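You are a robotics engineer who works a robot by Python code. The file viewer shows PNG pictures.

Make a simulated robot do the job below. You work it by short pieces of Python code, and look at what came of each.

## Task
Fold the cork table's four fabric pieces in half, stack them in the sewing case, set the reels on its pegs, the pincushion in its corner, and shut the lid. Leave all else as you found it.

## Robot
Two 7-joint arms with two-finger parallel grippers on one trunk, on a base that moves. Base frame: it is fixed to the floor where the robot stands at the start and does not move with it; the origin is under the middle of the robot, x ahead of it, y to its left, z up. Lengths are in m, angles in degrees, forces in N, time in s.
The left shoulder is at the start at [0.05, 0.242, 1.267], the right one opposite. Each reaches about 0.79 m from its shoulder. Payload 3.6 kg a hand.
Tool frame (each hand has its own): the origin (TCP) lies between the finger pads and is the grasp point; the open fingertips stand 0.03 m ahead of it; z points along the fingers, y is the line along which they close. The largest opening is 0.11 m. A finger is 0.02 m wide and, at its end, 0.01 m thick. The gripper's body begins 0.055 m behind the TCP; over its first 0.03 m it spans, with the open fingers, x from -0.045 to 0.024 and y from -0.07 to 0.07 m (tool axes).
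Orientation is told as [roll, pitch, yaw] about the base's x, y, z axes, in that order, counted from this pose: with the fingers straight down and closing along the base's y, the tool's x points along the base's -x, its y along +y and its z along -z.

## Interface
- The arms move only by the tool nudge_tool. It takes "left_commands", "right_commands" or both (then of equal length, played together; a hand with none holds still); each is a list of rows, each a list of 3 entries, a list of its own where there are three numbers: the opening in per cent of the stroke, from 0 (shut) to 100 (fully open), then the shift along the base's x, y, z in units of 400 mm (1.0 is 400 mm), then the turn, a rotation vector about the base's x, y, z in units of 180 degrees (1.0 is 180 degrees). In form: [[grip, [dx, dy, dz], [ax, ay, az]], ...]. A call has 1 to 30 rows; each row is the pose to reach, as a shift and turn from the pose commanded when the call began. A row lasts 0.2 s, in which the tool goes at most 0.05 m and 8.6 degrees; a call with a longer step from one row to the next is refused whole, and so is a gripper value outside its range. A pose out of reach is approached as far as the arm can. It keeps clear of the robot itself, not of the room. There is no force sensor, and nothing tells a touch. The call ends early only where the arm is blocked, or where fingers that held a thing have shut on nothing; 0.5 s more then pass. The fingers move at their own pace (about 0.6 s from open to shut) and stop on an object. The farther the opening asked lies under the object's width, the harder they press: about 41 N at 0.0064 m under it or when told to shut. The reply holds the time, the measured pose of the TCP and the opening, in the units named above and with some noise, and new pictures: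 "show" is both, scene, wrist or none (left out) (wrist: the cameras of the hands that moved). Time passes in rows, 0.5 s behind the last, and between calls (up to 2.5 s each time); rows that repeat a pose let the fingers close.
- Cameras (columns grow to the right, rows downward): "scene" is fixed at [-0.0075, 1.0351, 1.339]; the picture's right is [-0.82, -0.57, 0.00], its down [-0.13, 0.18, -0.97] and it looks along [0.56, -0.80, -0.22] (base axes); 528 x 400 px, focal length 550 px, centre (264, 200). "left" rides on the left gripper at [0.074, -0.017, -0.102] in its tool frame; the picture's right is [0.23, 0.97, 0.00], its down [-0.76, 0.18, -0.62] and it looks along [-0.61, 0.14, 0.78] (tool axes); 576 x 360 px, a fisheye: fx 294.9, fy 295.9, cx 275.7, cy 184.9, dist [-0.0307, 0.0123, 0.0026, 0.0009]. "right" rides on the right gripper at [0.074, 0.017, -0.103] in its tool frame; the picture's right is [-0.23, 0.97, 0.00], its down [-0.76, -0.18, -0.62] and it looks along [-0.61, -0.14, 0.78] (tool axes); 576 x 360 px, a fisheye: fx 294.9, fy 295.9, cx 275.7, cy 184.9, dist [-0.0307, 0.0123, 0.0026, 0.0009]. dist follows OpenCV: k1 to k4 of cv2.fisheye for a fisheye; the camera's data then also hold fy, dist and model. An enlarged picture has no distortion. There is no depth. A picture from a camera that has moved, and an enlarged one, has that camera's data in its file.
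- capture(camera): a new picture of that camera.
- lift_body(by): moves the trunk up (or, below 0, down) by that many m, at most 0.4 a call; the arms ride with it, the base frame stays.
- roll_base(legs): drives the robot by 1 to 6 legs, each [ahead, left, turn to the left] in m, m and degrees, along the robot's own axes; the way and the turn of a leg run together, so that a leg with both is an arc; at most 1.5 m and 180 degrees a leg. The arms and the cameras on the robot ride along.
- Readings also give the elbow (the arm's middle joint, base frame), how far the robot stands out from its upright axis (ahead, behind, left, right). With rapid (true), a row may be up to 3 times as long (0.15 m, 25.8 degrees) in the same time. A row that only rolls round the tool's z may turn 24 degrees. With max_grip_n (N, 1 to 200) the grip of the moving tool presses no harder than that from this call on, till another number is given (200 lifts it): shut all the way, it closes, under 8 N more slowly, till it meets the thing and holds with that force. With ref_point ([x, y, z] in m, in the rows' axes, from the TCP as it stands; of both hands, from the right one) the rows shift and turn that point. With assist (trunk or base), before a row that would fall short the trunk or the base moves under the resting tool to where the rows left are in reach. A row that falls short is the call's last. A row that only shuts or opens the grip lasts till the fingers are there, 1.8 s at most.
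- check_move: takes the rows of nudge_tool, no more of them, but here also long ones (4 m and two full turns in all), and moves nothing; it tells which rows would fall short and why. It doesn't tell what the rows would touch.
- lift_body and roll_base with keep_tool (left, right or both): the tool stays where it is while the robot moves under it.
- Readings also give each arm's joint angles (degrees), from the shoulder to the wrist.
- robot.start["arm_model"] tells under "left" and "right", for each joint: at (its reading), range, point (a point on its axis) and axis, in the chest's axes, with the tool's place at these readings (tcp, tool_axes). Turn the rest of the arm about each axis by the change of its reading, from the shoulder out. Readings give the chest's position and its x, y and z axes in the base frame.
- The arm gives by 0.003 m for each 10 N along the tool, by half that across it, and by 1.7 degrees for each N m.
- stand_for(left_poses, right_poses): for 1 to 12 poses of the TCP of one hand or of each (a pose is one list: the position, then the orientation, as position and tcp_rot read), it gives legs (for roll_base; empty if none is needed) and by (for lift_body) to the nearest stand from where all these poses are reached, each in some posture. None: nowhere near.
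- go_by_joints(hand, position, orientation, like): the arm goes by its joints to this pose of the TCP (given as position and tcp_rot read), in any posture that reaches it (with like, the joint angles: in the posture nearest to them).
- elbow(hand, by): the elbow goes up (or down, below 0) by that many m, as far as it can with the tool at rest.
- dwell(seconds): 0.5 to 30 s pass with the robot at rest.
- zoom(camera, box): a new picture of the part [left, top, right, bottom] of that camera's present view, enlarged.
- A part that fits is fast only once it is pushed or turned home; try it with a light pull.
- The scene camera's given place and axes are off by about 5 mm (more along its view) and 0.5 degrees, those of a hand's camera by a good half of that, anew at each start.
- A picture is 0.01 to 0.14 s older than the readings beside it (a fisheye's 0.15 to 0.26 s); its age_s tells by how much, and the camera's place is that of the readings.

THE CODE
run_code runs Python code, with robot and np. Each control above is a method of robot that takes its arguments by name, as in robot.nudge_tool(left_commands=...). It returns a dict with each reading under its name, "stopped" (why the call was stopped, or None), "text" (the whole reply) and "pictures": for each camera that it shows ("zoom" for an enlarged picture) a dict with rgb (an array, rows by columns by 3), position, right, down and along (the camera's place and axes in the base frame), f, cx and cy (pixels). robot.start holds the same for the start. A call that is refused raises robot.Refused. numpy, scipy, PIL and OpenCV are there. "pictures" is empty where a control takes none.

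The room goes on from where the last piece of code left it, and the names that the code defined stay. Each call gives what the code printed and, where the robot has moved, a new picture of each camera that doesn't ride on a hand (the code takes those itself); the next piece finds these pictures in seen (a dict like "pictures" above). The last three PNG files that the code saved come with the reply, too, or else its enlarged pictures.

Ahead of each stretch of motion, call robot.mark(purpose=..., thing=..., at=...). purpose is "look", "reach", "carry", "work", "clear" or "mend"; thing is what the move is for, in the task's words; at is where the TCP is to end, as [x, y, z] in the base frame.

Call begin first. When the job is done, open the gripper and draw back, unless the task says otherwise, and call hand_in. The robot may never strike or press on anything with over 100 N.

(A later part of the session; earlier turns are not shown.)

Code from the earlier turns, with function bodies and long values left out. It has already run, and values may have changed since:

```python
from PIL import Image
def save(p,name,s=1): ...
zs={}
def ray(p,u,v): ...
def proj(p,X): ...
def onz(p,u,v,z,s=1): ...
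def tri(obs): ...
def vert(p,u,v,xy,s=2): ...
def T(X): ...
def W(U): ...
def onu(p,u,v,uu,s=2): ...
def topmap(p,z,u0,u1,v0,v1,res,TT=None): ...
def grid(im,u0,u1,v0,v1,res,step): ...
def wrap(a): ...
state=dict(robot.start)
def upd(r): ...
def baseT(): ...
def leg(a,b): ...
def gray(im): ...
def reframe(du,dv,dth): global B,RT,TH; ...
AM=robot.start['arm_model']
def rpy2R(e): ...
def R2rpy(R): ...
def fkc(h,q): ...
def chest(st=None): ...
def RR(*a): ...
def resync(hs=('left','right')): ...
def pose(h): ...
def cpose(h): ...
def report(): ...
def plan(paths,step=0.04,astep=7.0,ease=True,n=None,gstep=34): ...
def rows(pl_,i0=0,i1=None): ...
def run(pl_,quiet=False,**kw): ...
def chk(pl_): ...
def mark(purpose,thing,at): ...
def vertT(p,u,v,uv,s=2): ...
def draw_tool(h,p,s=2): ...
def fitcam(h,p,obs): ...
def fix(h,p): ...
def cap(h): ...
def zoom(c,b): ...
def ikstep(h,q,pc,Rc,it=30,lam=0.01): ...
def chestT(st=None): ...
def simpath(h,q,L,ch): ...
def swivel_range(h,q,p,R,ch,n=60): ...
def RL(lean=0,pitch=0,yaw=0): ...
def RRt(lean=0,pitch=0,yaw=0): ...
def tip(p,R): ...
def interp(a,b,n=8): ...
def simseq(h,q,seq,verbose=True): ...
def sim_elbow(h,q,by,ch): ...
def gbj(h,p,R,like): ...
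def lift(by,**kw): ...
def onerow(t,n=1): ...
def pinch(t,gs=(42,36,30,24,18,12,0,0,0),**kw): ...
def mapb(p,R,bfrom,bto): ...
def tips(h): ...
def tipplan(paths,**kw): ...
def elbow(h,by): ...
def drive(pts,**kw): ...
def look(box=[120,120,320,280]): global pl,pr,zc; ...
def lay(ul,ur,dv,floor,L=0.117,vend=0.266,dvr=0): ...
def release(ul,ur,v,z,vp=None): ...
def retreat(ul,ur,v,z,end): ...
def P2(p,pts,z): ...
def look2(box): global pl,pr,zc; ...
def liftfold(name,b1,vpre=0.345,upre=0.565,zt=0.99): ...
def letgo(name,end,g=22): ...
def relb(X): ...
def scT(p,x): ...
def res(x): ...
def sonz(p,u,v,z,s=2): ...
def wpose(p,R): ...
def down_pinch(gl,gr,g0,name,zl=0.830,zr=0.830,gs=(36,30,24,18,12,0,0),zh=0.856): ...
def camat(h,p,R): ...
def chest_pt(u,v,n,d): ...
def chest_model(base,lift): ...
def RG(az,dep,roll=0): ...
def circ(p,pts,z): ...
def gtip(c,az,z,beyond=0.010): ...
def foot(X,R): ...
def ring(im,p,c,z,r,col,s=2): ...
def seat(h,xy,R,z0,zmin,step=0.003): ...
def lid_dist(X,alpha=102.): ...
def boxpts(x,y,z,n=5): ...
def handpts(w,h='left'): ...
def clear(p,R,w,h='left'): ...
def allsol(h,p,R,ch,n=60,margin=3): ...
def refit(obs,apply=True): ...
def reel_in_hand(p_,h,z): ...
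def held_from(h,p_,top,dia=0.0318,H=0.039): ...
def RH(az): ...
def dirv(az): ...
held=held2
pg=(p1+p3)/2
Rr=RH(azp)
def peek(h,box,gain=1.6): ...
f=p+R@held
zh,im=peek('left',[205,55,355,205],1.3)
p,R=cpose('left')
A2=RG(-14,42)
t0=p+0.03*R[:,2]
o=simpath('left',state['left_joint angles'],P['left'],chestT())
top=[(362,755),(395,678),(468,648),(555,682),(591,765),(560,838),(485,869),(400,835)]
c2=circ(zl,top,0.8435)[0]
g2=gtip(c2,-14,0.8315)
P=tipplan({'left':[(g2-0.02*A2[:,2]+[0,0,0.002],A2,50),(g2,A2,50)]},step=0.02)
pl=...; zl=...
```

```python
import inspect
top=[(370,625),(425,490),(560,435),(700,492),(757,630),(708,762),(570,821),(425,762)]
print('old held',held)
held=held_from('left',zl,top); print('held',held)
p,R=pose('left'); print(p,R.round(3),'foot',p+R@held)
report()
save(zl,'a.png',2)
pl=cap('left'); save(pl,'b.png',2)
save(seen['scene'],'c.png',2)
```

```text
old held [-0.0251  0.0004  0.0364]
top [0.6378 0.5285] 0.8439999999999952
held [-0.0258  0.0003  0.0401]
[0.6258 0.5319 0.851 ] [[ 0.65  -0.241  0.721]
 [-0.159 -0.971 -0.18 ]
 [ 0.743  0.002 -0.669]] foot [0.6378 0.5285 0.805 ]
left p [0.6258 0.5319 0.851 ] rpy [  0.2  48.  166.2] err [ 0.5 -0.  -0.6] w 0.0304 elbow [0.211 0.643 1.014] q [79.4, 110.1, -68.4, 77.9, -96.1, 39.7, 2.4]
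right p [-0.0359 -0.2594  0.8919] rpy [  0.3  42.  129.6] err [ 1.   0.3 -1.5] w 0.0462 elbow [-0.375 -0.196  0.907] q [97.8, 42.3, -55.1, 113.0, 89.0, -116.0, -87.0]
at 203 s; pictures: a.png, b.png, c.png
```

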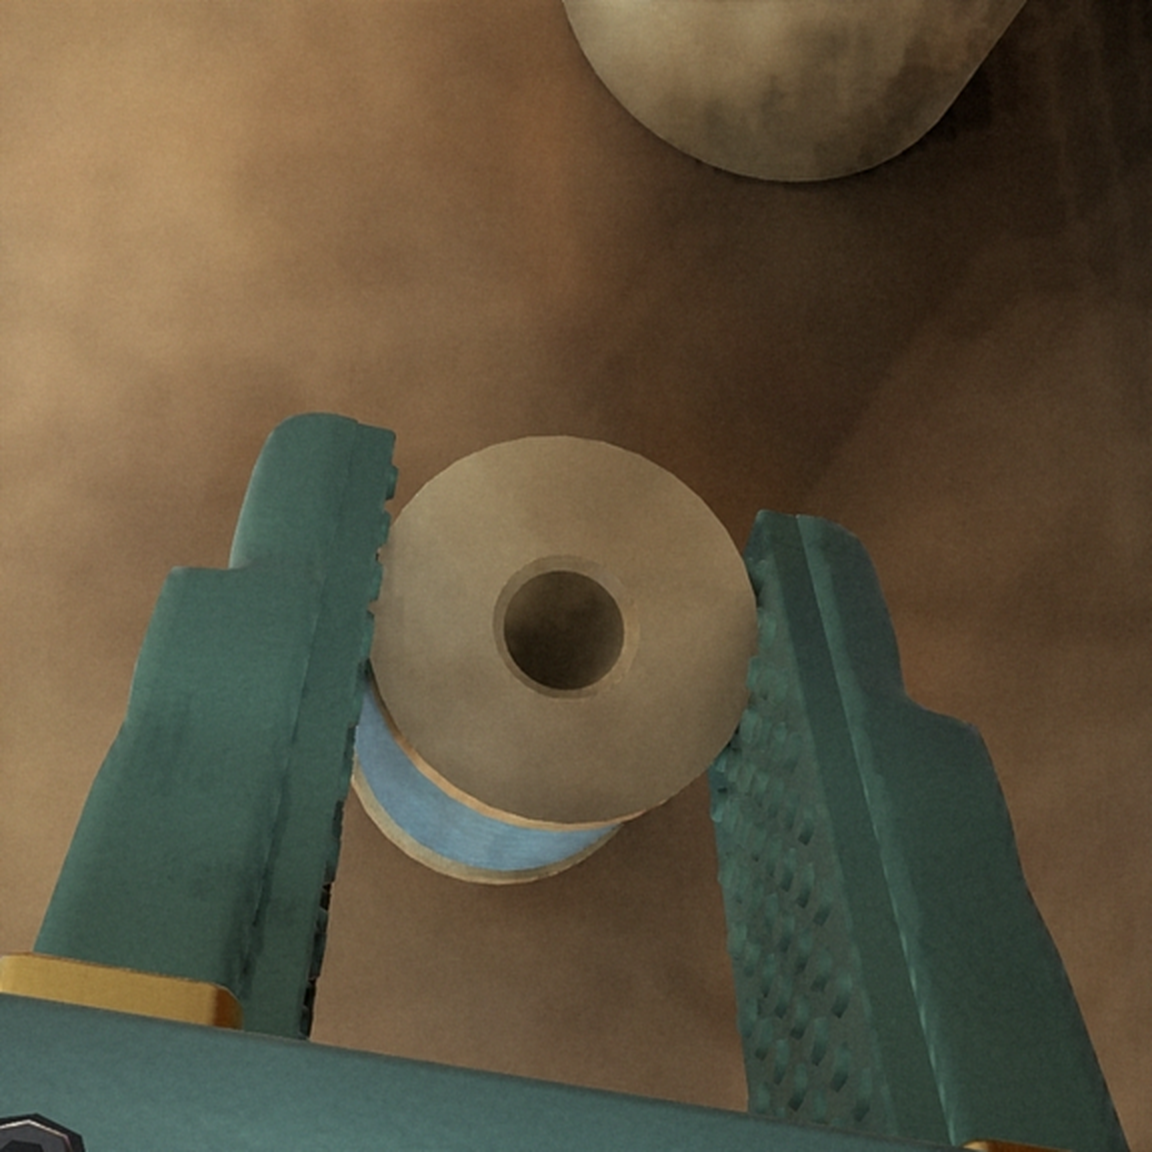

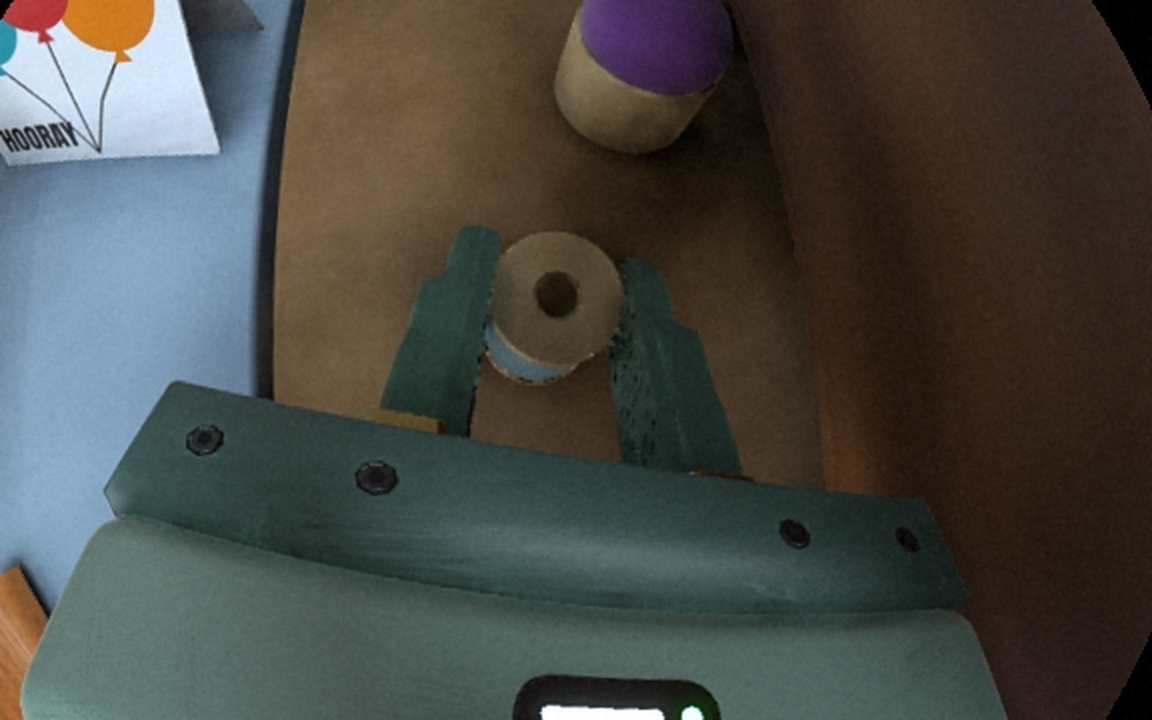

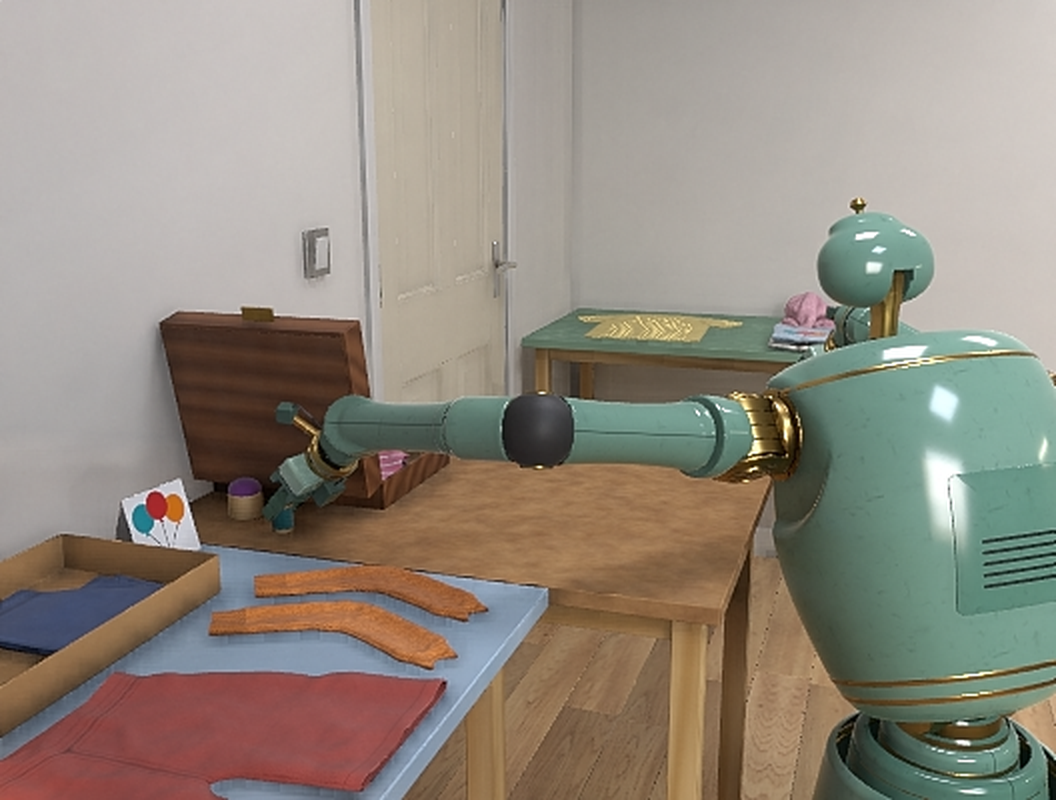

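```python
Rr=lambda az:RG(az,42)
peg1=np.array([0.6557,0.1764]); azp=-20
hov=np.r_[peg1-0.034*dirv(azp),0.868]
wp=[((0.622,0.533,0.822),-14),((0.535,0.535,0.85),-12),((0.487,0.49,0.868),-10),((0.487,0.38,0.883),-13),((0.55,0.25,0.882),-18),(hov,azp)]
P=plan({'left':[(foot(X,Rr(a)),Rr(a),0) for X,a in wp]})
q=state['left_joint angles']
S=simpath('left',q,P['left'],chestT())
for (p,R,g),(qq,e,el) in zip(P['left'],S):
    f=p+R@held; c=clear(p,R,0.03)
    print(f.round(3),'reel-lid',round(float(lid_dist(np.array([f,f+[0,0,.039]])).min()-0.016),3),{k:v[0] for k,v in c.items()},qq.round(),round(e,4))
chk(P)
```

```text
[0.624 0.533 0.82 ] reel-lid 0.054 {'fing': 0.0393, 'rail': 0.0118, 'block': 0.0563, 'cam': 0.0423, 'wrist': 0.0427} [ 80. 113. -68.  81. -96.  41.   3.] 0.0
[0.595 0.534 0.834] reel-lid 0.052 {'fing': 0.0377, 'rail': 0.0097, 'block': 0.0603, 'cam': 0.0406, 'wrist': 0.0544} [ 79. 119. -68.  90. -99.  40.   9.] 0.0
[0.554 0.535 0.844] reel-lid 0.051 {'fing': 0.0361, 'rail': 0.0382, 'block': 0.0846, 'cam': 0.039, 'wrist': 0.083} [  80.  127.  -69.  101. -102.   40.   17.] 0.0
[0.519 0.53  0.855] reel-lid 0.048 {'fing': 0.0363, 'rail': 0.0716, 'block': 0.1112, 'cam': 0.0485, 'wrist': 0.1111} [  80.  133.  -69.  109. -106.   40.   24.] 0.0
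[0.489 0.499 0.866] reel-lid 0.044 {'fing': 0.0418, 'rail': 0.093, 'block': 0.1315, 'cam': 0.0652, 'wrist': 0.1307} [  78.  136.  -64.  119. -113.   44.   36.] 0.0001
[0.487 0.464 0.873] reel-lid 0.04 {'fing': 0.0372, 'rail': 0.0883, 'block': 0.1269, 'cam': 0.0622, 'wrist': 0.1308} [  75.  134.  -59.  121. -117.   48.   41.] 0.0
[0.487 0.423 0.88 ] reel-lid 0.04 {'fing': 0.0347, 'rail': 0.0808, 'block': 0.1242, 'cam': 0.0615, 'wrist': 0.1303} [  70.  130.  -51.  122. -121.   53.   46.] 0.0
[0.487 0.382 0.883] reel-lid 0.049 {'fing': 0.0391, 'rail': 0.0796, 'block': 0.1236, 'cam': 0.0705, 'wrist': 0.1335} [  65.  126.  -43.  122. -125.   59.   49.] 0.0001
[0.493 0.344 0.883] reel-lid 0.069 {'fing': 0.0628, 'rail': 0.0766, 'block': 0.1237, 'cam': 0.0903, 'wrist': 0.1359} [  58.  120.  -34.  121. -128.   63.   50.] 0.0001
[0.511 0.307 0.883] reel-lid 0.095 {'fing': 0.0899, 'rail': 0.0824, 'block': 0.1251, 'cam': 0.1134, 'wrist': 0.1363} [  47.  114.  -22.  115. -131.   68.   48.] 0.0001
[0.534 0.272 0.882] reel-lid 0.125 {'fing': 0.1158, 'rail': 0.0989, 'block': 0.1331, 'cam': 0.1351, 'wrist': 0.1401} [  29.  109.   -2.  108. -133.   71.   44.] 0.0
[0.557 0.241 0.882] reel-lid 0.154 {'fing': 0.1422, 'rail': 0.1145, 'block': 0.1457, 'cam': 0.1597, 'wrist': 0.1487} [  11.  112.   12.  101. -129.   66.   45.] 0.0
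[0.585 0.215 0.877] reel-lid 0.179 {'fing': 0.1635, 'rail': 0.1333, 'block': 0.1586, 'cam': 0.1808, 'wrist': 0.1596} [  -2.  117.   20.   91. -123.   59.   45.] 0.0
[0.61  0.197 0.871] reel-lid 0.196 {'fing': 0.1792, 'rail': 0.145, 'block': 0.1696, 'cam': 0.1962, 'wrist': 0.1622} [ -11.  120.   25.   83. -117.   54.   43.] 0.0
[0.624 0.188 0.868] reel-lid 0.204 {'fing': 0.1868, 'rail': 0.1514, 'block': 0.1747, 'cam': 0.2038, 'wrist': 0.1638} [ -16.  122.   27.   77. -114.   51.   41.] 0.0
15 rows: every row is in reach
at 203 s; pictures: scene
```

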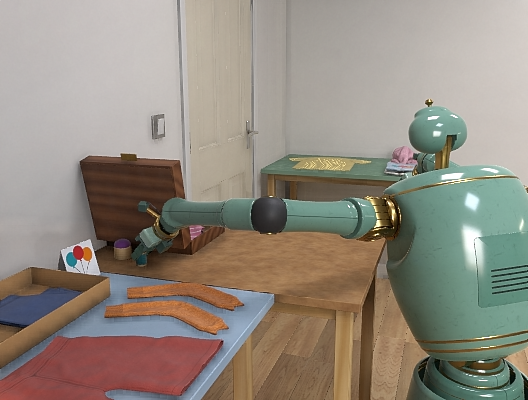

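```python
wp=[((0.622,0.537,0.821),-14),((0.535,0.538,0.85),-12),((0.487,0.49,0.868),-10),((0.487,0.38,0.883),-13),((0.55,0.25,0.882),-18),(hov,azp)]
P=plan({'left':[(foot(X,Rr(a)),Rr(a),0) for X,a in wp]},step=0.038)
P['left'].append(P['left'][-1])
mark('carry','reel',foot((*peg1,0.826),Rr(azp)))
run(P)
pl=cap('left'); save(pl,'a.png',2)
zl=zoom('left',[190,10,400,220]); save(zl,'b.png',2)
```

```text
left p [0.6121 0.1919 0.9134] rpy [ -0.3  47.8 159.7] err [-0.  -0.6 -0.6] w 0.0304 elbow [0.294 0.46  1.082] q [-15.8, 122.8, 26.3, 77.4, -112.9, 51.1, 41.0]
right p [-0.0359 -0.2595  0.8919] rpy [  0.3  42.  129.6] err [ 1.   0.2 -1.5] w 0.0462 elbow [-0.375 -0.196  0.907] q [97.6, 42.3, -55.1, 113.0, 88.7, -115.8, -87.1]
at 207 s; pictures: scene, a.png, b.png
```

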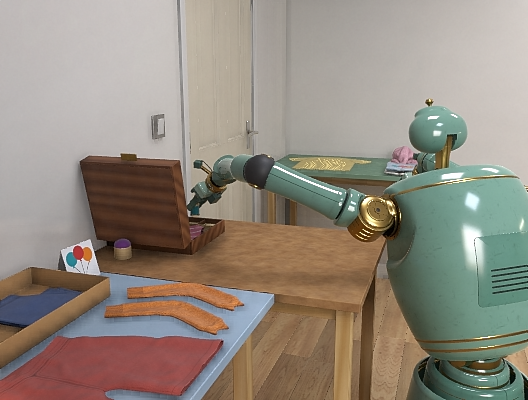

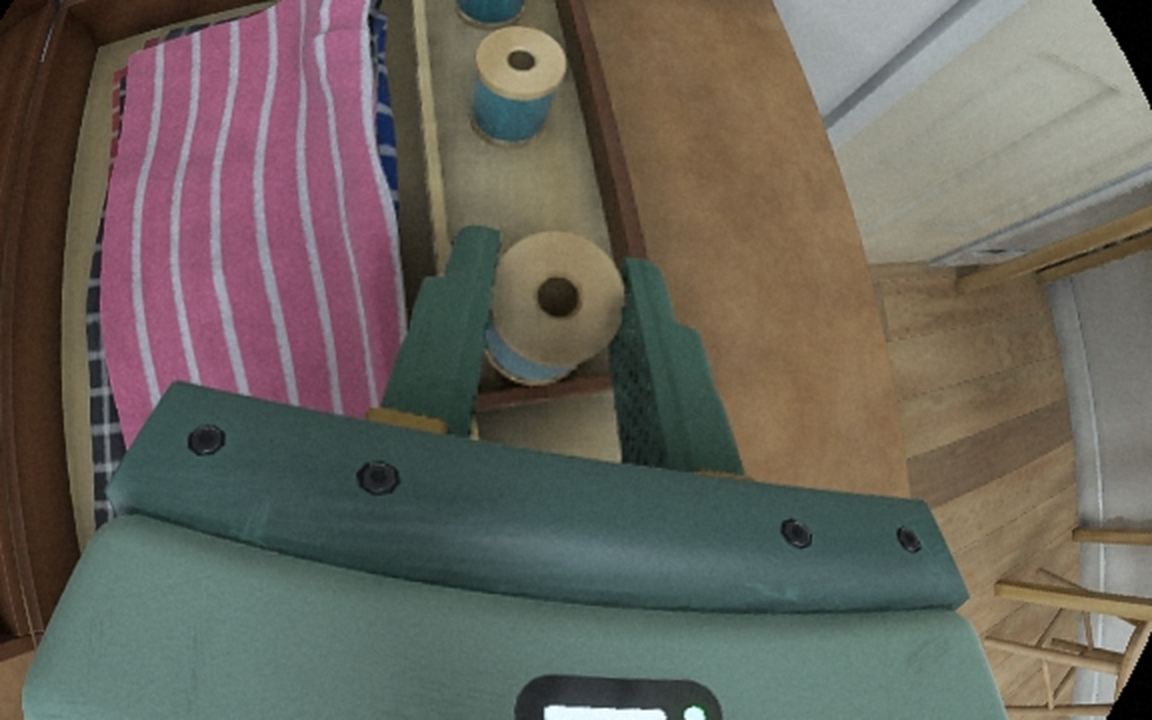

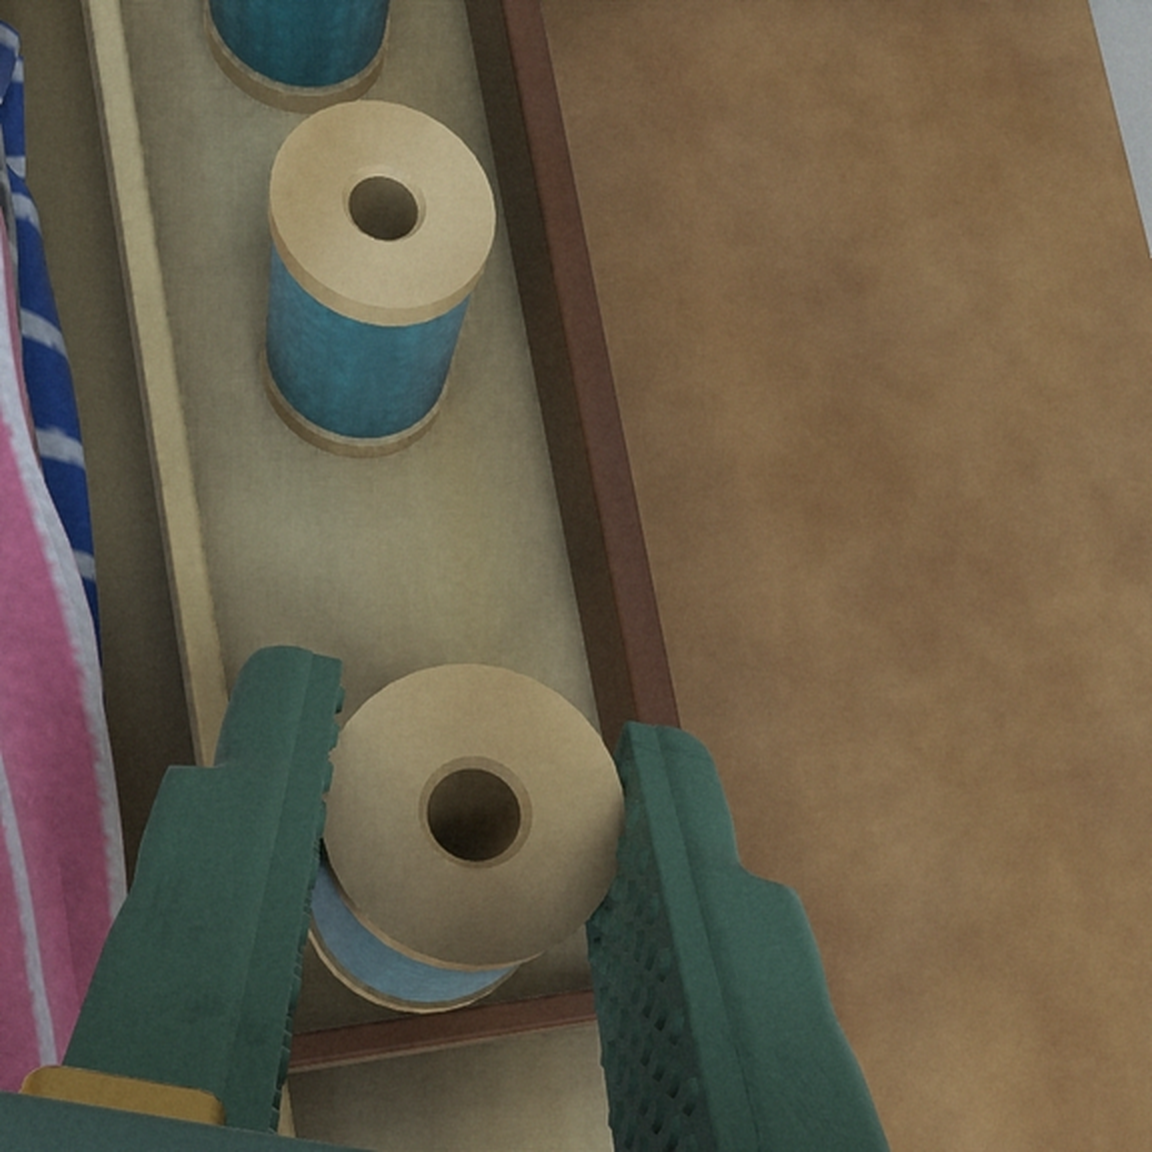

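```python
top2=[(270,195),(295,130),(372,100),(455,135),(495,212),(468,282),(395,309),(310,277)]
for z in (0.862,0.864,0.866,0.868): print(z,circ(zl,top2,z))
bot2=[(264,370),(285,422),(325,449),(362,456),(410,444),(440,415)]
for z in (0.824,0.8265,0.829): print('bot',z,circ(zl,bot2,z))
bot3=[(209,30),(228,75),(265,102),(305,111),(350,98),(380,65)]
for z in (0.8265,): print('bot3',z,circ(zl,bot3,z))
print('front wall outer top',P2(zl,[(543,10),(600,370),(680,720)],0.843))
print('front wall inner top',P2(zl,[(503,10),(565,370),(632,715)],0.843))
print('front wall inner floor',P2(zl,[(467,10),(537,380),(596,700)],0.8265))
print('divider inner top',P2(zl,[(118,10),(172,360),(222,680)],0.843))
print('cell wall',P2(zl,[(292,1037),(590,992),(292,1070),(595,1020)],0.843))
toph=[(324,800),(370,700),(470,663),(575,705),(624,815),(580,925),(470,964),(370,920)]
h2=held_from('left',zl,toph); print(held,h2)
p,R=pose('left'); print('foot',p+R@held,p+R@h2)
```

```text
0.862 (array([0.7264, 0.173 ]), np.float64(0.03339417708422026))
0.864 (array([0.7249, 0.1735]), np.float64(0.03301028256269128))
0.866 (array([0.7233, 0.174 ]), np.float64(0.032626388041197996))
0.868 (array([0.7218, 0.1746]), np.float64(0.03224249351968897))
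bot 0.824 (array([0.7246, 0.1739]), np.float64(0.03231689517732715))
bot 0.8265 (array([0.7231, 0.1744]), np.float64(0.03193575619710678))
bot 0.829 (array([0.7215, 0.175 ]), np.float64(0.03155461721684764))
bot3 0.8265 (array([0.7881, 0.1734]), np.float64(0.030843833363526477))
front wall outer top [[0.7755 0.1339]
 [0.7093 0.1378]
 [0.6489 0.1373]]
front wall inner top [[0.7757 0.141 ]
 [0.7098 0.1437]
 [0.6508 0.145 ]]
front wall inner floor [[0.7917 0.1412]
 [0.7185 0.1429]
 [0.6593 0.1445]]
divider inner top [[0.7777 0.2048]
 [0.7168 0.2062]
 [0.6647 0.2073]]
cell wall [[0.6098 0.2064]
 [0.6087 0.1609]
 [0.6051 0.2073]
 [0.6044 0.161 ]]
top [0.6235 0.1875] 0.9059999999999884
[-0.0258  0.0003  0.0401] [-0.0261  0.0004  0.0403]
foot [0.6236 0.1876 0.8674] [0.6235 0.1875 0.867 ]
at 207 s; pictures: none, as the robot has not moved
```

```python
held=(held+h2)/2
xy=np.array([0.6570,0.1757]); R=Rr(azp)
mark('carry','reel',foot((*xy,0.826),R))
P={'left':[(foot(X,R),R,0) for X in [(0.640,0.182,0.868),(0.654,0.1768,0.865),(*xy,0.861),(*xy,0.856),(*xy,0.849)]]}
run(P); p,R_=pose('left'); print('foot',p+R_@held)
zl2=zoom('left',[190,10,400,220]); save(zl2,'b.png',2)
```

```text
left p [0.6453 0.1802 0.8951] rpy [ -0.2  47.8 159.7] err [-0.  -0.1 -0.1] w 0.0304 elbow [0.304 0.425 1.067] q [-26.5, 126.4, 30.7, 65.1, -104.2, 45.6, 35.4]
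right p [-0.0358 -0.2596  0.8917] rpy [  0.3  42.  129.6] err [ 1.1  0.1 -1.7] w 0.0462 elbow [-0.375 -0.196  0.907] q [97.6, 42.3, -55.1, 113.0, 88.7, -115.8, -87.1]
foot [0.6568 0.1757 0.8489]
at 208 s; pictures: scene, b.png
```

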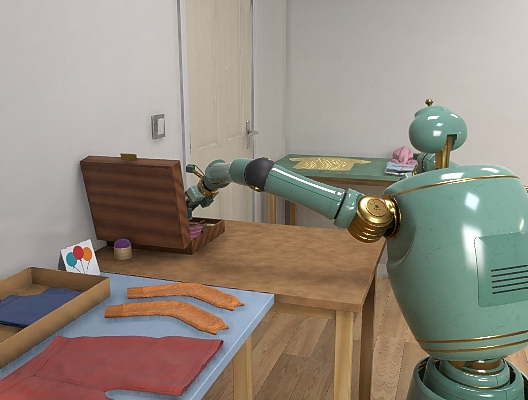

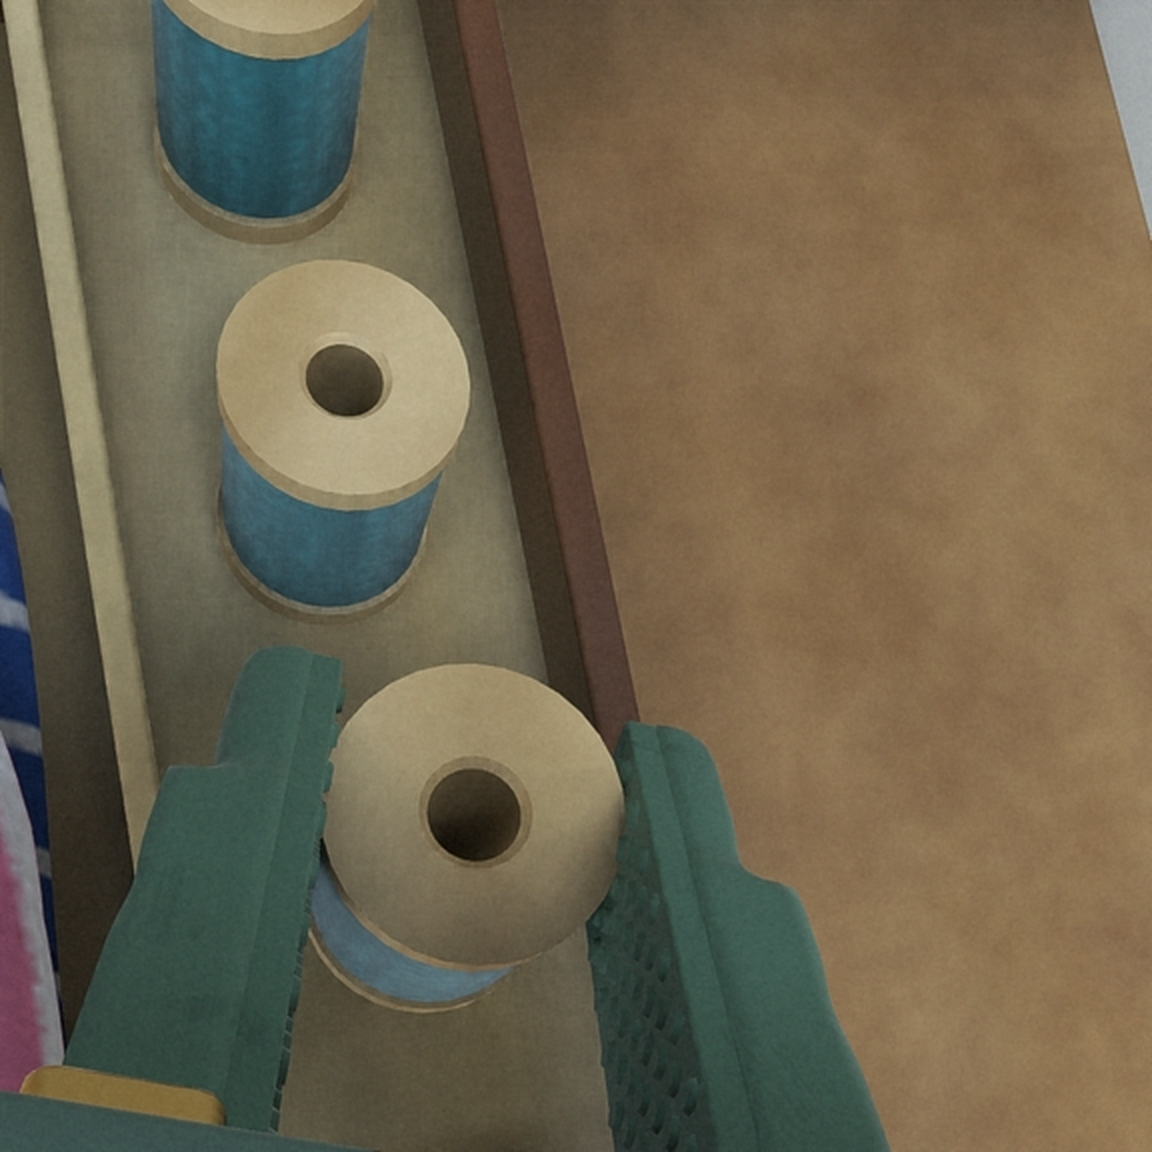

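```python
P={'left':[(foot(X,R),R,0) for X in [(*xy,0.841),(*xy,0.834),(*xy,0.8305)]]}
run(P)
print(seat('left',xy,R,0.8275,0.8245))
zl2=zoom('left',[190,10,400,220]); save(zl2,'b.png',2)
```

```text
left p [0.6457 0.1805 0.8761] rpy [ -0.1  47.8 159.7] err [ 0.3  0.2 -0.6] w 0.0304 elbow [0.306 0.425 1.06 ] q [-28.3, 126.1, 30.3, 65.7, -105.3, 43.3, 38.2]
right p [-0.0359 -0.2595  0.8917] rpy [  0.3  42.  129.6] err [ 1.   0.2 -1.7] w 0.0462 elbow [-0.375 -0.196  0.907] q [97.6, 42.3, -55.1, 113.0, 88.7, -115.8, -87.1]
0.8275 [ 0.3 -0.3  0.3]
0.8245 [-0.  -0.3  3.1]
(0.8245, array([-0.0147, -0.3275,  3.1217]))
at 210 s; pictures: scene, b.png
```

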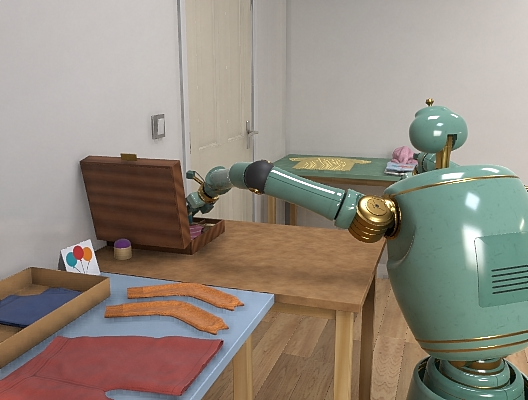

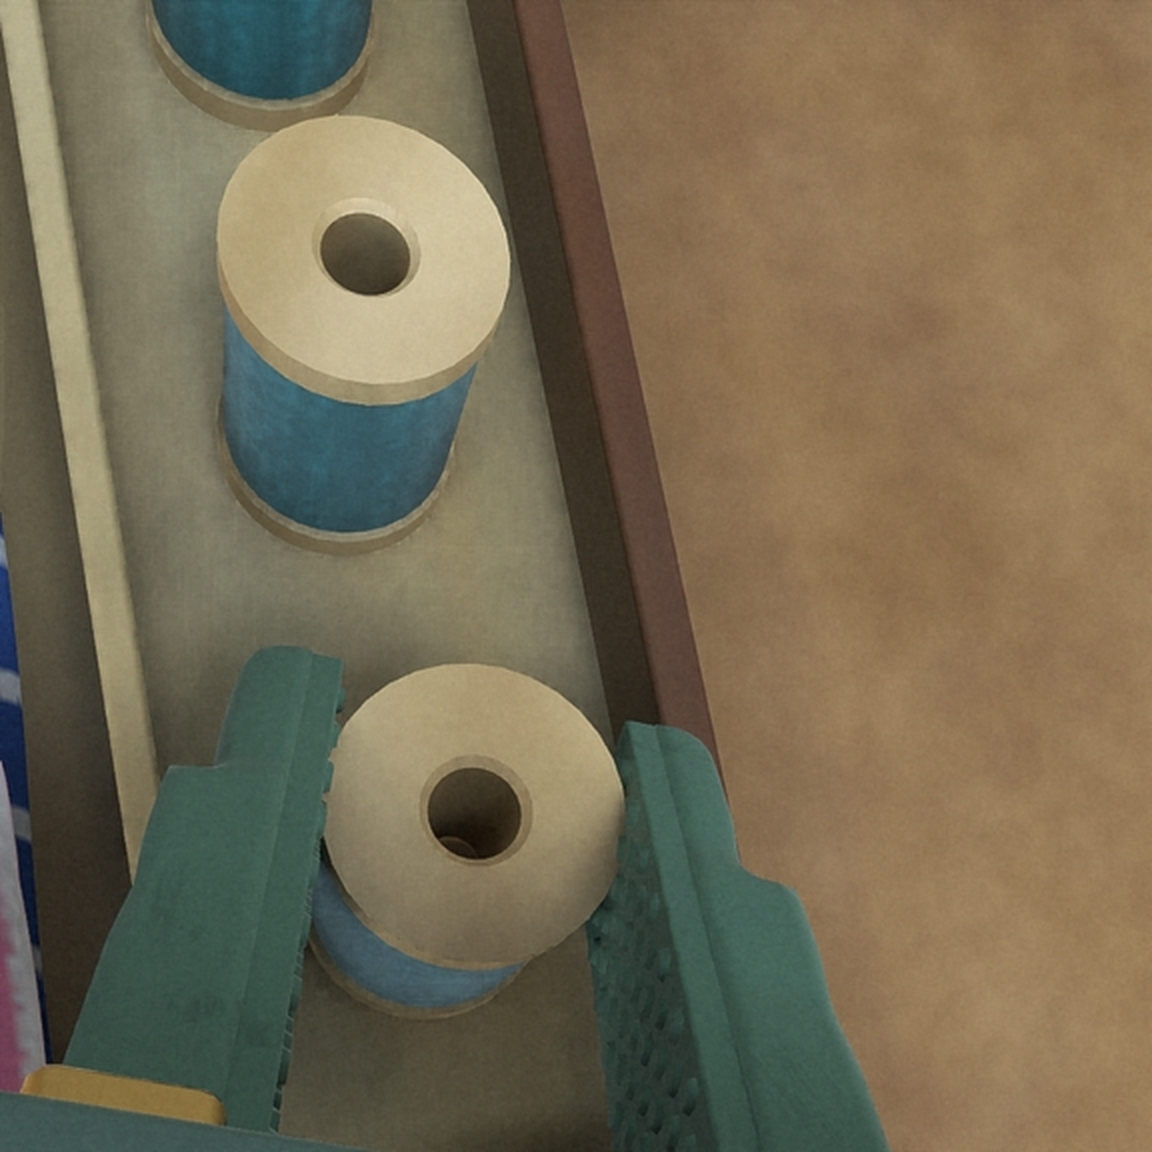

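```python
print(zs.keys())
zp=zs['pin2']; save(zp,'a.png',2)
base=[(306,505),(325,585),(400,660),(490,685),(570,667),(615,628)]
for z in (0.800,0.803,0.805): print(z,circ(zp,base,z))
for z in (0.83,0.835,0.84): print(z,P2(zp,[(762,5),(845,570),(930,1140)],z))
print(T(zp['position']))
```

```text
dict_keys(['a', 'b', 'c', 'd', 'e', 'f', 'g', 'h', 'rob', 'ra', 'rb', 'c1', 'c2', 'c3', 'fl', 'fr', 'rr', 'pin1', 'pin2'])
0.8 (array([0.7266, 0.488 ]), np.float64(0.05151709602021641))
0.803 (array([0.7244, 0.4891]), np.float64(0.05062768494993352))
0.805 (array([0.723 , 0.4899]), np.float64(0.05003474423642033))
0.83 [[0.7851 0.4496]
 [0.7005 0.4502]
 [0.6252 0.4505]]
0.835 [[0.7788 0.4533]
 [0.6971 0.4538]
 [0.6244 0.4542]]
0.84 [[0.7724 0.457 ]
 [0.6936 0.4575]
 [0.6236 0.4578]]
[0.6025 0.556  0.9738]
at 210 s; pictures: a.png
```

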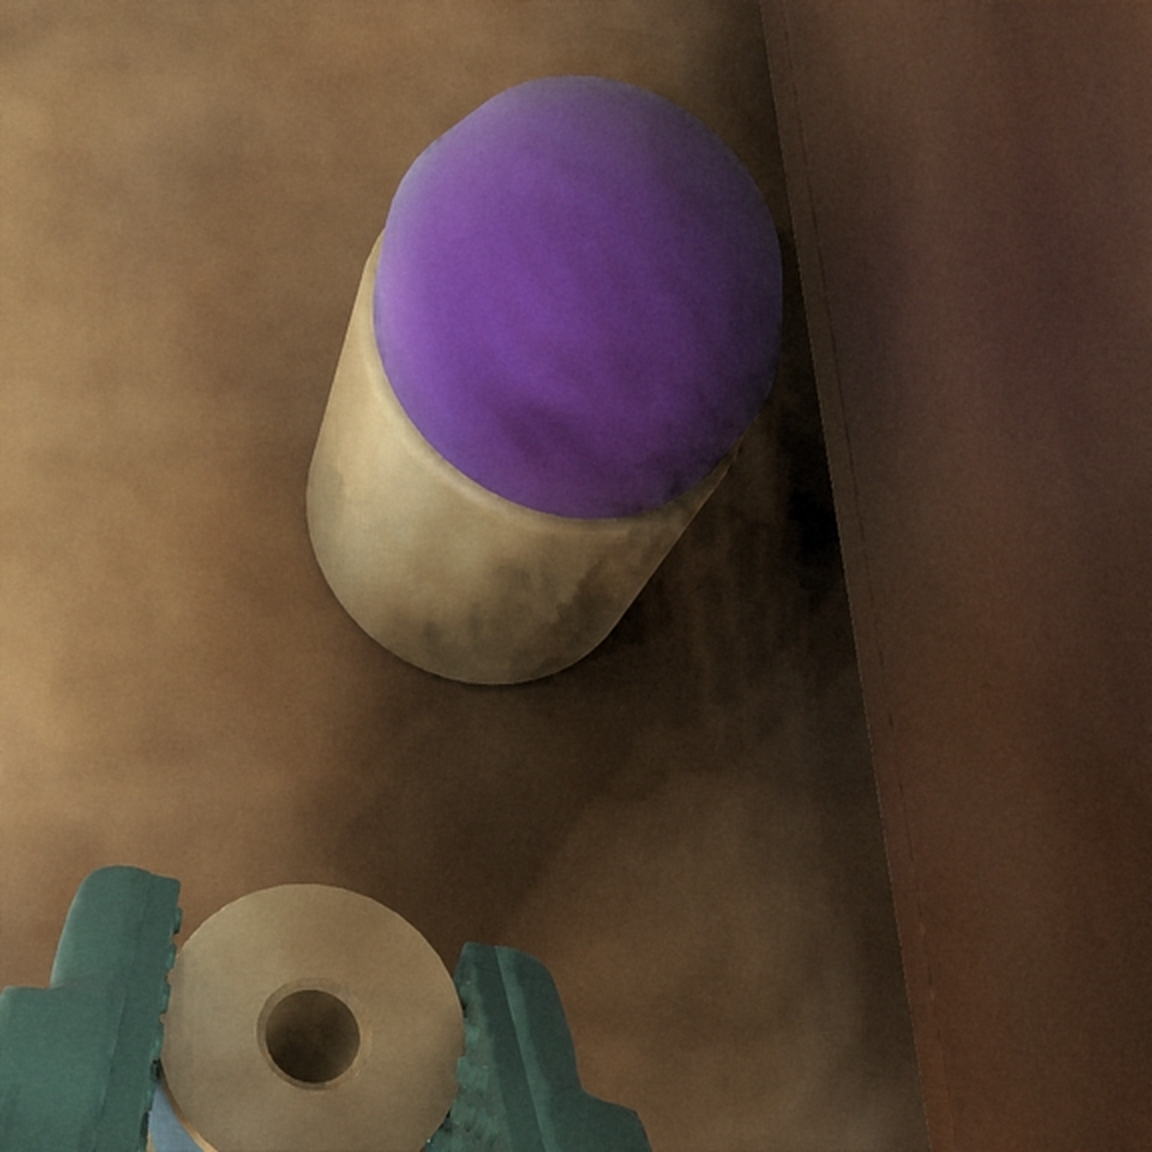

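```python
pc=np.array([0.7235,0.4895]); ch=chestT()
q_reel=np.array([79.4,110.1,-68.4,77.9,-96.1,39.7,2.4]); p_reel=np.array([0.6258,0.5319,0.851]); R_reel=RG(-14,42)
def pgrasp(az,dep,zt=0.832,beyond=0.003,off=0.004):
    R=RG(az,dep); c=pc+off*dirv(az+90); return tip(gtip(c,az,zt,beyond),R),R
for dep in (22,28,34,40,46):
    for az in (-28,-33,-38,-43,-48):
        p,R=pgrasp(az,dep); c=clear(p,R,0.062)
        L=interp((p_reel,R_reel),(p,R)); S=simpath('left',q_reel,L,ch)
        print(dep,az,{k:v for k,v in c.items() if k in('fing','rail','cam','wrist','block')},S[-1][0].round(),'err',round(S[-1][1],4))
print(AM['left']['range'])
```

```text
22 -28 {'fing': (-0.004, 0.0227), 'rail': (0.0066, 0.0425), 'block': (0.0542, 0.0262), 'cam': (0.0403, 0.1396), 'wrist': (0.0527, 0.0546)} [110.  94. -98.  50. -34.  27. -67.] err 0.0
22 -33 {'fing': (-0.0029, 0.0227), 'rail': (0.0139, 0.0425), 'block': (0.0619, 0.0262), 'cam': (0.0455, 0.1396), 'wrist': (0.0637, 0.0546)} [ 110.   91. -100.   41.  -26.   38.  -81.] err 0.0
22 -38 {'fing': (-0.0015, 0.0227), 'rail': (0.0211, 0.0425), 'block': (0.0695, 0.0262), 'cam': (0.0503, 0.1396), 'wrist': (0.0744, 0.0546)} [106.  85. -99.  27. -22.  53. -93.] err 0.0001
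22 -43 {'fing': (0.0001, 0.0227), 'rail': (0.0284, 0.0425), 'block': (0.0767, 0.0262), 'cam': (0.0548, 0.1396), 'wrist': (0.0843, 0.0546)} [ 101.   75. -103.    6.  -17.   72. -105.] err 0.0101
22 -48 {'fing': (0.0019, 0.0227), 'rail': (0.0356, 0.0425), 'block': (0.0836, 0.0262), 'cam': (0.059, 0.1396), 'wrist': (0.0933, 0.0546)} [ 101.   76.  -96.    6.  -24.   77. -108.] err 0.0251
28 -28 {'fing': (-0.0043, 0.0232), 'rail': (0.0024, 0.0516), 'block': (0.051, 0.0373), 'cam': (0.0317, 0.1485), 'wrist': (0.0463, 0.0705)} [ 97.  92. -81.  46. -53.  35. -55.] err 0.0001
28 -33 {'fing': (-0.0033, 0.0232), 'rail': (0.0092, 0.0516), 'block': (0.0586, 0.0373), 'cam': (0.0358, 0.1485), 'wrist': (0.0568, 0.0705)} [ 99.  89. -82.  37. -47.  45. -70.] err 0.0001
28 -38 {'fing': (-0.002, 0.0232), 'rail': (0.016, 0.0516), 'block': (0.066, 0.0373), 'cam': (0.0396, 0.1485), 'wrist': (0.0666, 0.0705)} [101.  81. -81.  20. -48.  60. -86.] err 0.0001
28 -43 {'fing': (-0.0005, 0.0232), 'rail': (0.0229, 0.0516), 'block': (0.0731, 0.0373), 'cam': (0.0431, 0.1485), 'wrist': (0.0756, 0.0705)} [103.  74. -59.   4. -73.  75. -98.] err 0.0143
28 -48 {'fing': (0.0013, 0.0232), 'rail': (0.0298, 0.0516), 'block': (0.0798, 0.0373), 'cam': (0.0463, 0.1485), 'wrist': (0.0841, 0.0705)} [  98.   74.  -31.    6.  -98.   81. -101.] err 0.0268
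34 -28 {'fing': (-0.0046, 0.0237), 'rail': (-0.002, 0.0605), 'block': (0.0474, 0.0484), 'cam': (0.0232, 0.1561), 'wrist': (0.0394, 0.0859)} [ 91.  89. -68.  41. -72.  47. -50.] err 0.0001
34 -33 {'fing': (-0.0037, 0.0237), 'rail': (0.0043, 0.0605), 'block': (0.0548, 0.0484), 'cam': (0.0261, 0.1561), 'wrist': (0.0492, 0.0859)} [ 95.  84. -67.  31. -70.  56. -65.] err 0.0
34 -38 {'fing': (-0.0024, 0.0237), 'rail': (0.0107, 0.0605), 'block': (0.0619, 0.0484), 'cam': (0.0288, 0.1561), 'wrist': (0.0579, 0.0859)} [105.  76. -65.  13. -76.  69. -83.] err 0.0036
34 -43 {'fing': (-0.0009, 0.0237), 'rail': (0.0171, 0.0605), 'block': (0.0688, 0.0484), 'cam': (0.0313, 0.1561), 'wrist': (0.0662, 0.0859)} [ 105.   73.  -41.    7. -102.   78.  -92.] err 0.0192
34 -48 {'fing': (0.0008, 0.0237), 'rail': (0.0236, 0.0605), 'block': (0.0753, 0.0484), 'cam': (0.0335, 0.1561), 'wrist': (0.074, 0.0859)} [ 103.   74.  -29.    8. -112.   83.  -97.] err 0.0313
40 -28 {'fing': (-0.0049, 0.0243), 'rail': (-0.0065, 0.069), 'block': (0.0435, 0.0592), 'cam': (0.0148, 0.1623), 'wrist': (0.0322, 0.1007)} [ 93.  83. -55.  33. -93.  61. -52.] err 0.0
40 -33 {'fing': (-0.004, 0.0243), 'rail': (-0.0008, 0.069), 'block': (0.0505, 0.0592), 'cam': (0.0165, 0.1623), 'wrist': (0.0409, 0.1007)} [ 109.   74.  -56.   11. -100.   71.  -74.] err 0.0002
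40 -38 {'fing': (-0.0028, 0.0243), 'rail': (0.0051, 0.069), 'block': (0.0574, 0.0592), 'cam': (0.0181, 0.1623), 'wrist': (0.0487, 0.1007)} [ 101.   75.  -36.   16. -113.   77.  -78.] err 0.0146
40 -43 {'fing': (-0.0014, 0.0243), 'rail': (0.011, 0.069), 'block': (0.064, 0.0592), 'cam': (0.0195, 0.1623), 'wrist': (0.0562, 0.1007)} [ 110.   71.  -27.    6. -129.   82.  -90.] err 0.0256
40 -48 {'fing': (0.0003, 0.0243), 'rail': (0.0171, 0.069), 'block': (0.0702, 0.0592), 'cam': (0.0207, 0.1623), 'wrist': (0.0634, 0.1007)} [ 112.   71.  -27.    5. -130.   87.  -96.] err 0.038
46 -28 {'fing': (-0.0057, 0.0251), 'rail': (-0.0112, 0.0772), 'block': (0.0392, 0.0698), 'cam': (0.0067, 0.167), 'wrist': (0.0239, 0.1148)} [ 112.   71.  -48.   11. -121.   74.  -65.] err 0.0013
46 -33 {'fing': (-0.0042, 0.0251), 'rail': (-0.006, 0.0772), 'block': (0.0459, 0.0698), 'cam': (0.0071, 0.167), 'wrist': (0.0321, 0.1148)} [ 114.   69.  -35.    7. -134.   79.  -74.] err 0.013
46 -38 {'fing': (-0.0031, 0.0251), 'rail': (-0.0007, 0.0772), 'block': (0.0523, 0.0698), 'cam': (0.0075, 0.167), 'wrist': (0.0391, 0.1148)} [ 113.   70.  -30.    8. -137.   83.  -81.] err 0.0233
46 -43 {'fing': (-0.0017, 0.0251), 'rail': (0.0048, 0.0772), 'block': (0.0586, 0.0698), 'cam': (0.0078, 0.167), 'wrist': (0.0458, 0.1148)} [ 103.   72.  -22.   16. -137.   88.  -84.] err 0.0346
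46 -48 {'fing': (-0.0001, 0.0251), 'rail': (0.0103, 0.0772), 'block': (0.0645, 0.0698), 'cam': (0.0081, 0.167), 'wrist': (0.0522, 0.1148)} [ 106.   72.  -19.   13. -142.   92.  -92.] err 0.0441
[[-66.0, 170.0], [-23.0, 147.0], [-147.0, 147.0], [2.0, 144.0], [-164.0, 164.0], [-164.0, 164.0], [-172.0, 172.0]]
at 210 s; pictures: none, as the robot has not moved
```

```python
azc,depc=-33,26; Rc=RG(azc,depc)
t0=cpose('left')[0]+0.03*cpose('left')[1][:,2]; print('tip now',t0)
pre=gtip(pc+0.004*dirv(azc+90),azc,0.830,-0.030)
wp=[(t0+[-0.003,0.001,0.035],R,37),((0.60,0.215,0.908),RG(-18,41),45),((0.51,0.31,0.908),RG(-13,40),54),((0.487,0.42,0.90),RG(-10,38),56),((0.503,0.52,0.885),RG(-12,34),56),((0.60,0.556,0.85),RG(-24,28),56),(pre,Rc,56)]
P=tipplan({'left':wp},step=0.04)
S=simpath('left',state['left_joint angles'],P['left'],chestT())
for (p,R_,g),(qq,e,el) in zip(P['left'],S):
    c=clear(p,R_,g*0.0011)
    print((p+0.03*R_[:,2]).round(3),round(g),{k:v[0] for k,v in c.items()},min(v[1] for v in c.values()),qq.round(),el.round(2),round(e,4))
Pf={'left':P['left']+[(pgrasp(azc,depc,0.827)[0],Rc,56)]}
chk(Pf)
```

```text
tip now [0.6663 0.1726 0.8506]
[0.666 0.173 0.856] 4 {'fing': 0.1993, 'rail': 0.1509, 'block': 0.1712, 'cam': 0.2054, 'wrist': 0.1527} 0.0481 [ -29.  125.   32.   65. -102.   42.   32.] [0.31 0.43 1.06] 0.0
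[0.666 0.173 0.863] 12 {'fing': 0.1927, 'rail': 0.1456, 'block': 0.1634, 'cam': 0.2035, 'wrist': 0.1408} 0.0561 [-29. 123.  35.  63. -94.  42.  18.] [0.31 0.44 1.05] 0.0002
[0.665 0.173 0.872] 21 {'fing': 0.1858, 'rail': 0.1405, 'block': 0.1552, 'cam': 0.2019, 'wrist': 0.1272} 0.0649 [-31. 121.  39.  59. -86.  45.   1.] [0.31 0.44 1.05] 0.0
[0.664 0.173 0.88 ] 29 {'fing': 0.1802, 'rail': 0.1368, 'block': 0.148, 'cam': 0.2013, 'wrist': 0.1155} 0.0727 [-33. 121.  44.  54. -78.  49. -17.] [0.31 0.44 1.04] 0.0
[0.663 0.174 0.887] 37 {'fing': 0.1766, 'rail': 0.1352, 'block': 0.1437, 'cam': 0.2014, 'wrist': 0.1083} 0.0795 [-35. 121.  48.  50. -73.  54. -28.] [0.31 0.44 1.04] 0.0001
[0.656 0.177 0.893] 39 {'fing': 0.1756, 'rail': 0.1366, 'block': 0.1488, 'cam': 0.2001, 'wrist': 0.1175} 0.0859 [-28. 120.  41.  59. -83.  49. -10.] [0.31 0.45 1.05] 0.0
[0.643 0.185 0.9  ] 41 {'fing': 0.1713, 'rail': 0.1355, 'block': 0.151, 'cam': 0.1958, 'wrist': 0.1278} 0.0922 [-19. 118.  34.  69. -95.  48.  10.] [0.3  0.47 1.06] 0.0
[0.626 0.197 0.905] 43 {'fing': 0.1645, 'rail': 0.1326, 'block': 0.1528, 'cam': 0.1893, 'wrist': 0.1388} 0.0973 [ -11.  117.   27.   79. -109.   51.   28.] [0.29 0.49 1.07] 0.0
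[0.607 0.21  0.908] 44 {'fing': 0.1561, 'rail': 0.1318, 'block': 0.1565, 'cam': 0.1814, 'wrist': 0.1533} 0.1002 [  -5.  117.   22.   87. -120.   57.   42.] [0.28 0.5  1.08] 0.0
[0.585 0.226 0.908] 47 {'fing': 0.1422, 'rail': 0.1233, 'block': 0.1513, 'cam': 0.1697, 'wrist': 0.1536} 0.1004 [   3.  114.   17.   95. -128.   63.   48.] [0.28 0.52 1.08] 0.0
[0.555 0.252 0.908] 49 {'fing': 0.1195, 'rail': 0.1097, 'block': 0.1435, 'cam': 0.1491, 'wrist': 0.1496} 0.1004 [  17.  109.    8.  106. -136.   71.   48.] [0.27 0.56 1.06] 0.0
[0.525 0.284 0.908] 52 {'fing': 0.0934, 'rail': 0.0978, 'block': 0.1375, 'cam': 0.1306, 'wrist': 0.1488} 0.1004 [  43.  104.  -12.  115. -142.   80.   45.] [0.25 0.59 1.04] 0.0
[0.507 0.317 0.908] 54 {'fing': 0.0687, 'rail': 0.0881, 'block': 0.1333, 'cam': 0.111, 'wrist': 0.1483} 0.1002 [  57.  111.  -29.  121. -139.   75.   50.] [0.22 0.62 1.06] 0.0
[0.496 0.354 0.906] 55 {'fing': 0.0439, 'rail': 0.0861, 'block': 0.1311, 'cam': 0.0917, 'wrist': 0.146} 0.0983 [  66.  118.  -41.  125. -137.   68.   53.] [0.19 0.64 1.07] 0.0
[0.489 0.393 0.903] 56 {'fing': 0.0405, 'rail': 0.0942, 'block': 0.1356, 'cam': 0.0823, 'wrist': 0.1473} 0.0949 [  73.  125.  -50.  127. -135.   62.   54.] [0.16 0.66 1.08] 0.0001
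[0.487 0.431 0.899] 56 {'fing': 0.0425, 'rail': 0.0982, 'block': 0.1382, 'cam': 0.0841, 'wrist': 0.1498} 0.0909 [  78.  130.  -58.  127. -133.   55.   53.] [0.12 0.67 1.08] 0.0
[0.491 0.474 0.894] 56 {'fing': 0.0512, 'rail': 0.1038, 'block': 0.1394, 'cam': 0.0844, 'wrist': 0.149} 0.086 [  82.  135.  -67.  125. -130.   45.   49.] [0.1  0.69 1.08] 0.0001
[0.499 0.511 0.888] 56 {'fing': 0.0455, 'rail': 0.1054, 'block': 0.1402, 'cam': 0.0879, 'wrist': 0.1492} 0.0795 [  85.  138.  -73.  121. -125.   36.   44.] [0.08 0.69 1.07] 0.0001
[0.515 0.532 0.879] 56 {'fing': 0.0401, 'rail': 0.0994, 'block': 0.135, 'cam': 0.0867, 'wrist': 0.1465} 0.0702 [  86.  137.  -78.  116. -117.   26.   36.] [0.08 0.7  1.06] 0.0002
[0.551 0.548 0.865] 56 {'fing': 0.0417, 'rail': 0.0769, 'block': 0.1204, 'cam': 0.0807, 'wrist': 0.1317} 0.0563 [ 81. 133. -81. 104. -90.  13.  13.] [0.11 0.69 1.07] 0.0001
[0.592 0.556 0.852] 56 {'fing': 0.0532, 'rail': 0.0622, 'block': 0.1116, 'cam': 0.0853, 'wrist': 0.1196} 0.0433 [ 99. 125. -87.  91. -75.  23. -20.] [0.14 0.69 1.  ] 0.0
[0.627 0.552 0.843] 56 {'fing': 0.0526, 'rail': 0.0577, 'block': 0.1065, 'cam': 0.0882, 'wrist': 0.1087} 0.0345 [110. 117. -92.  79. -68.  30. -37.] [0.17 0.68 0.97] 0.0
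[0.661 0.538 0.836] 56 {'fing': 0.0409, 'rail': 0.05, 'block': 0.0987, 'cam': 0.0795, 'wrist': 0.0962} 0.0272 [118. 110. -97.  67. -63.  35. -50.] [0.2  0.66 0.95] 0.0
[0.687 0.521 0.832] 56 {'fing': 0.0254, 'rail': 0.0376, 'block': 0.0865, 'cam': 0.0663, 'wrist': 0.085} 0.0228 [ 124.  103. -102.   58.  -56.   38.  -60.] [0.23 0.63 0.95] 0.0
[0.701 0.509 0.83 ] 56 {'fing': 0.015, 'rail': 0.0288, 'block': 0.0778, 'cam': 0.057, 'wrist': 0.0771} 0.021 [ 126.   99. -107.   52.  -51.   40.  -66.] [0.25 0.61 0.95] 0.0001
26 rows: every row is in reach
at 210 s; pictures: scene
```

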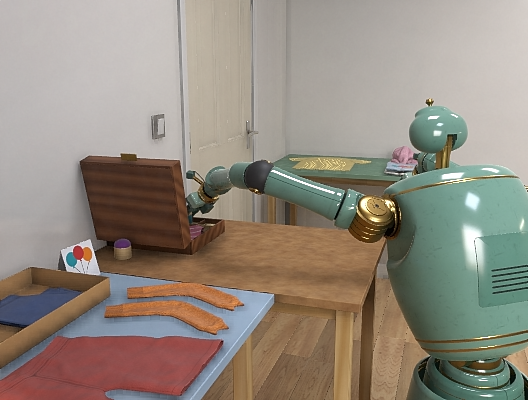

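```python
p0,R0=cpose('left')
mark('clear','reel',p0+[0,0,0.043])
run({'left':[(p0+[0,0,0.002],R0,35),(p0+[0,0,0.003],R0,35)]},max_grip_n=200)
t0=cpose('left')[0]+0.03*R0[:,2]
P=tipplan({'left':[(t0+[-0.002,0.001,0.026],R0,36),(t0+[-0.018,0.008,0.045],R0,39)]},step=0.03,n=3)
run(P)
pl=cap('left'); save(pl,'a.png',2)
```

```text
left p [0.6456 0.1804 0.8731] rpy [ -0.3  48.1 159.5] err [ 0.2  0.1 -0.6] w 0.0384 elbow [0.307 0.426 1.06 ] q [-28.4, 126.0, 30.0, 66.2, -106.3, 42.5, 39.7]
right p [-0.0356 -0.2595  0.8918] rpy [  0.3  42.  129.6] err [ 1.3  0.2 -1.6] w 0.0462 elbow [-0.375 -0.196  0.907] q [97.6, 42.3, -55.1, 113.0, 88.8, -115.9, -87.1]
left p [0.6273 0.1875 0.9184] rpy [ -0.5  48.2 159.4] err [-0.1 -0.7 -0.3] w 0.0415 elbow [0.297 0.445 1.083] q [-18.6, 125.1, 26.9, 71.8, -107.8, 48.7, 37.5]
right p [-0.0358 -0.2596  0.8917] rpy [  0.3  42.  129.6] err [ 1.1  0.1 -1.7] w 0.0462 elbow [-0.375 -0.196  0.907] q [97.5, 42.3, -55.1, 113.0, 88.7, -115.8, -87.1]
at 212 s; pictures: scene, a.png
```

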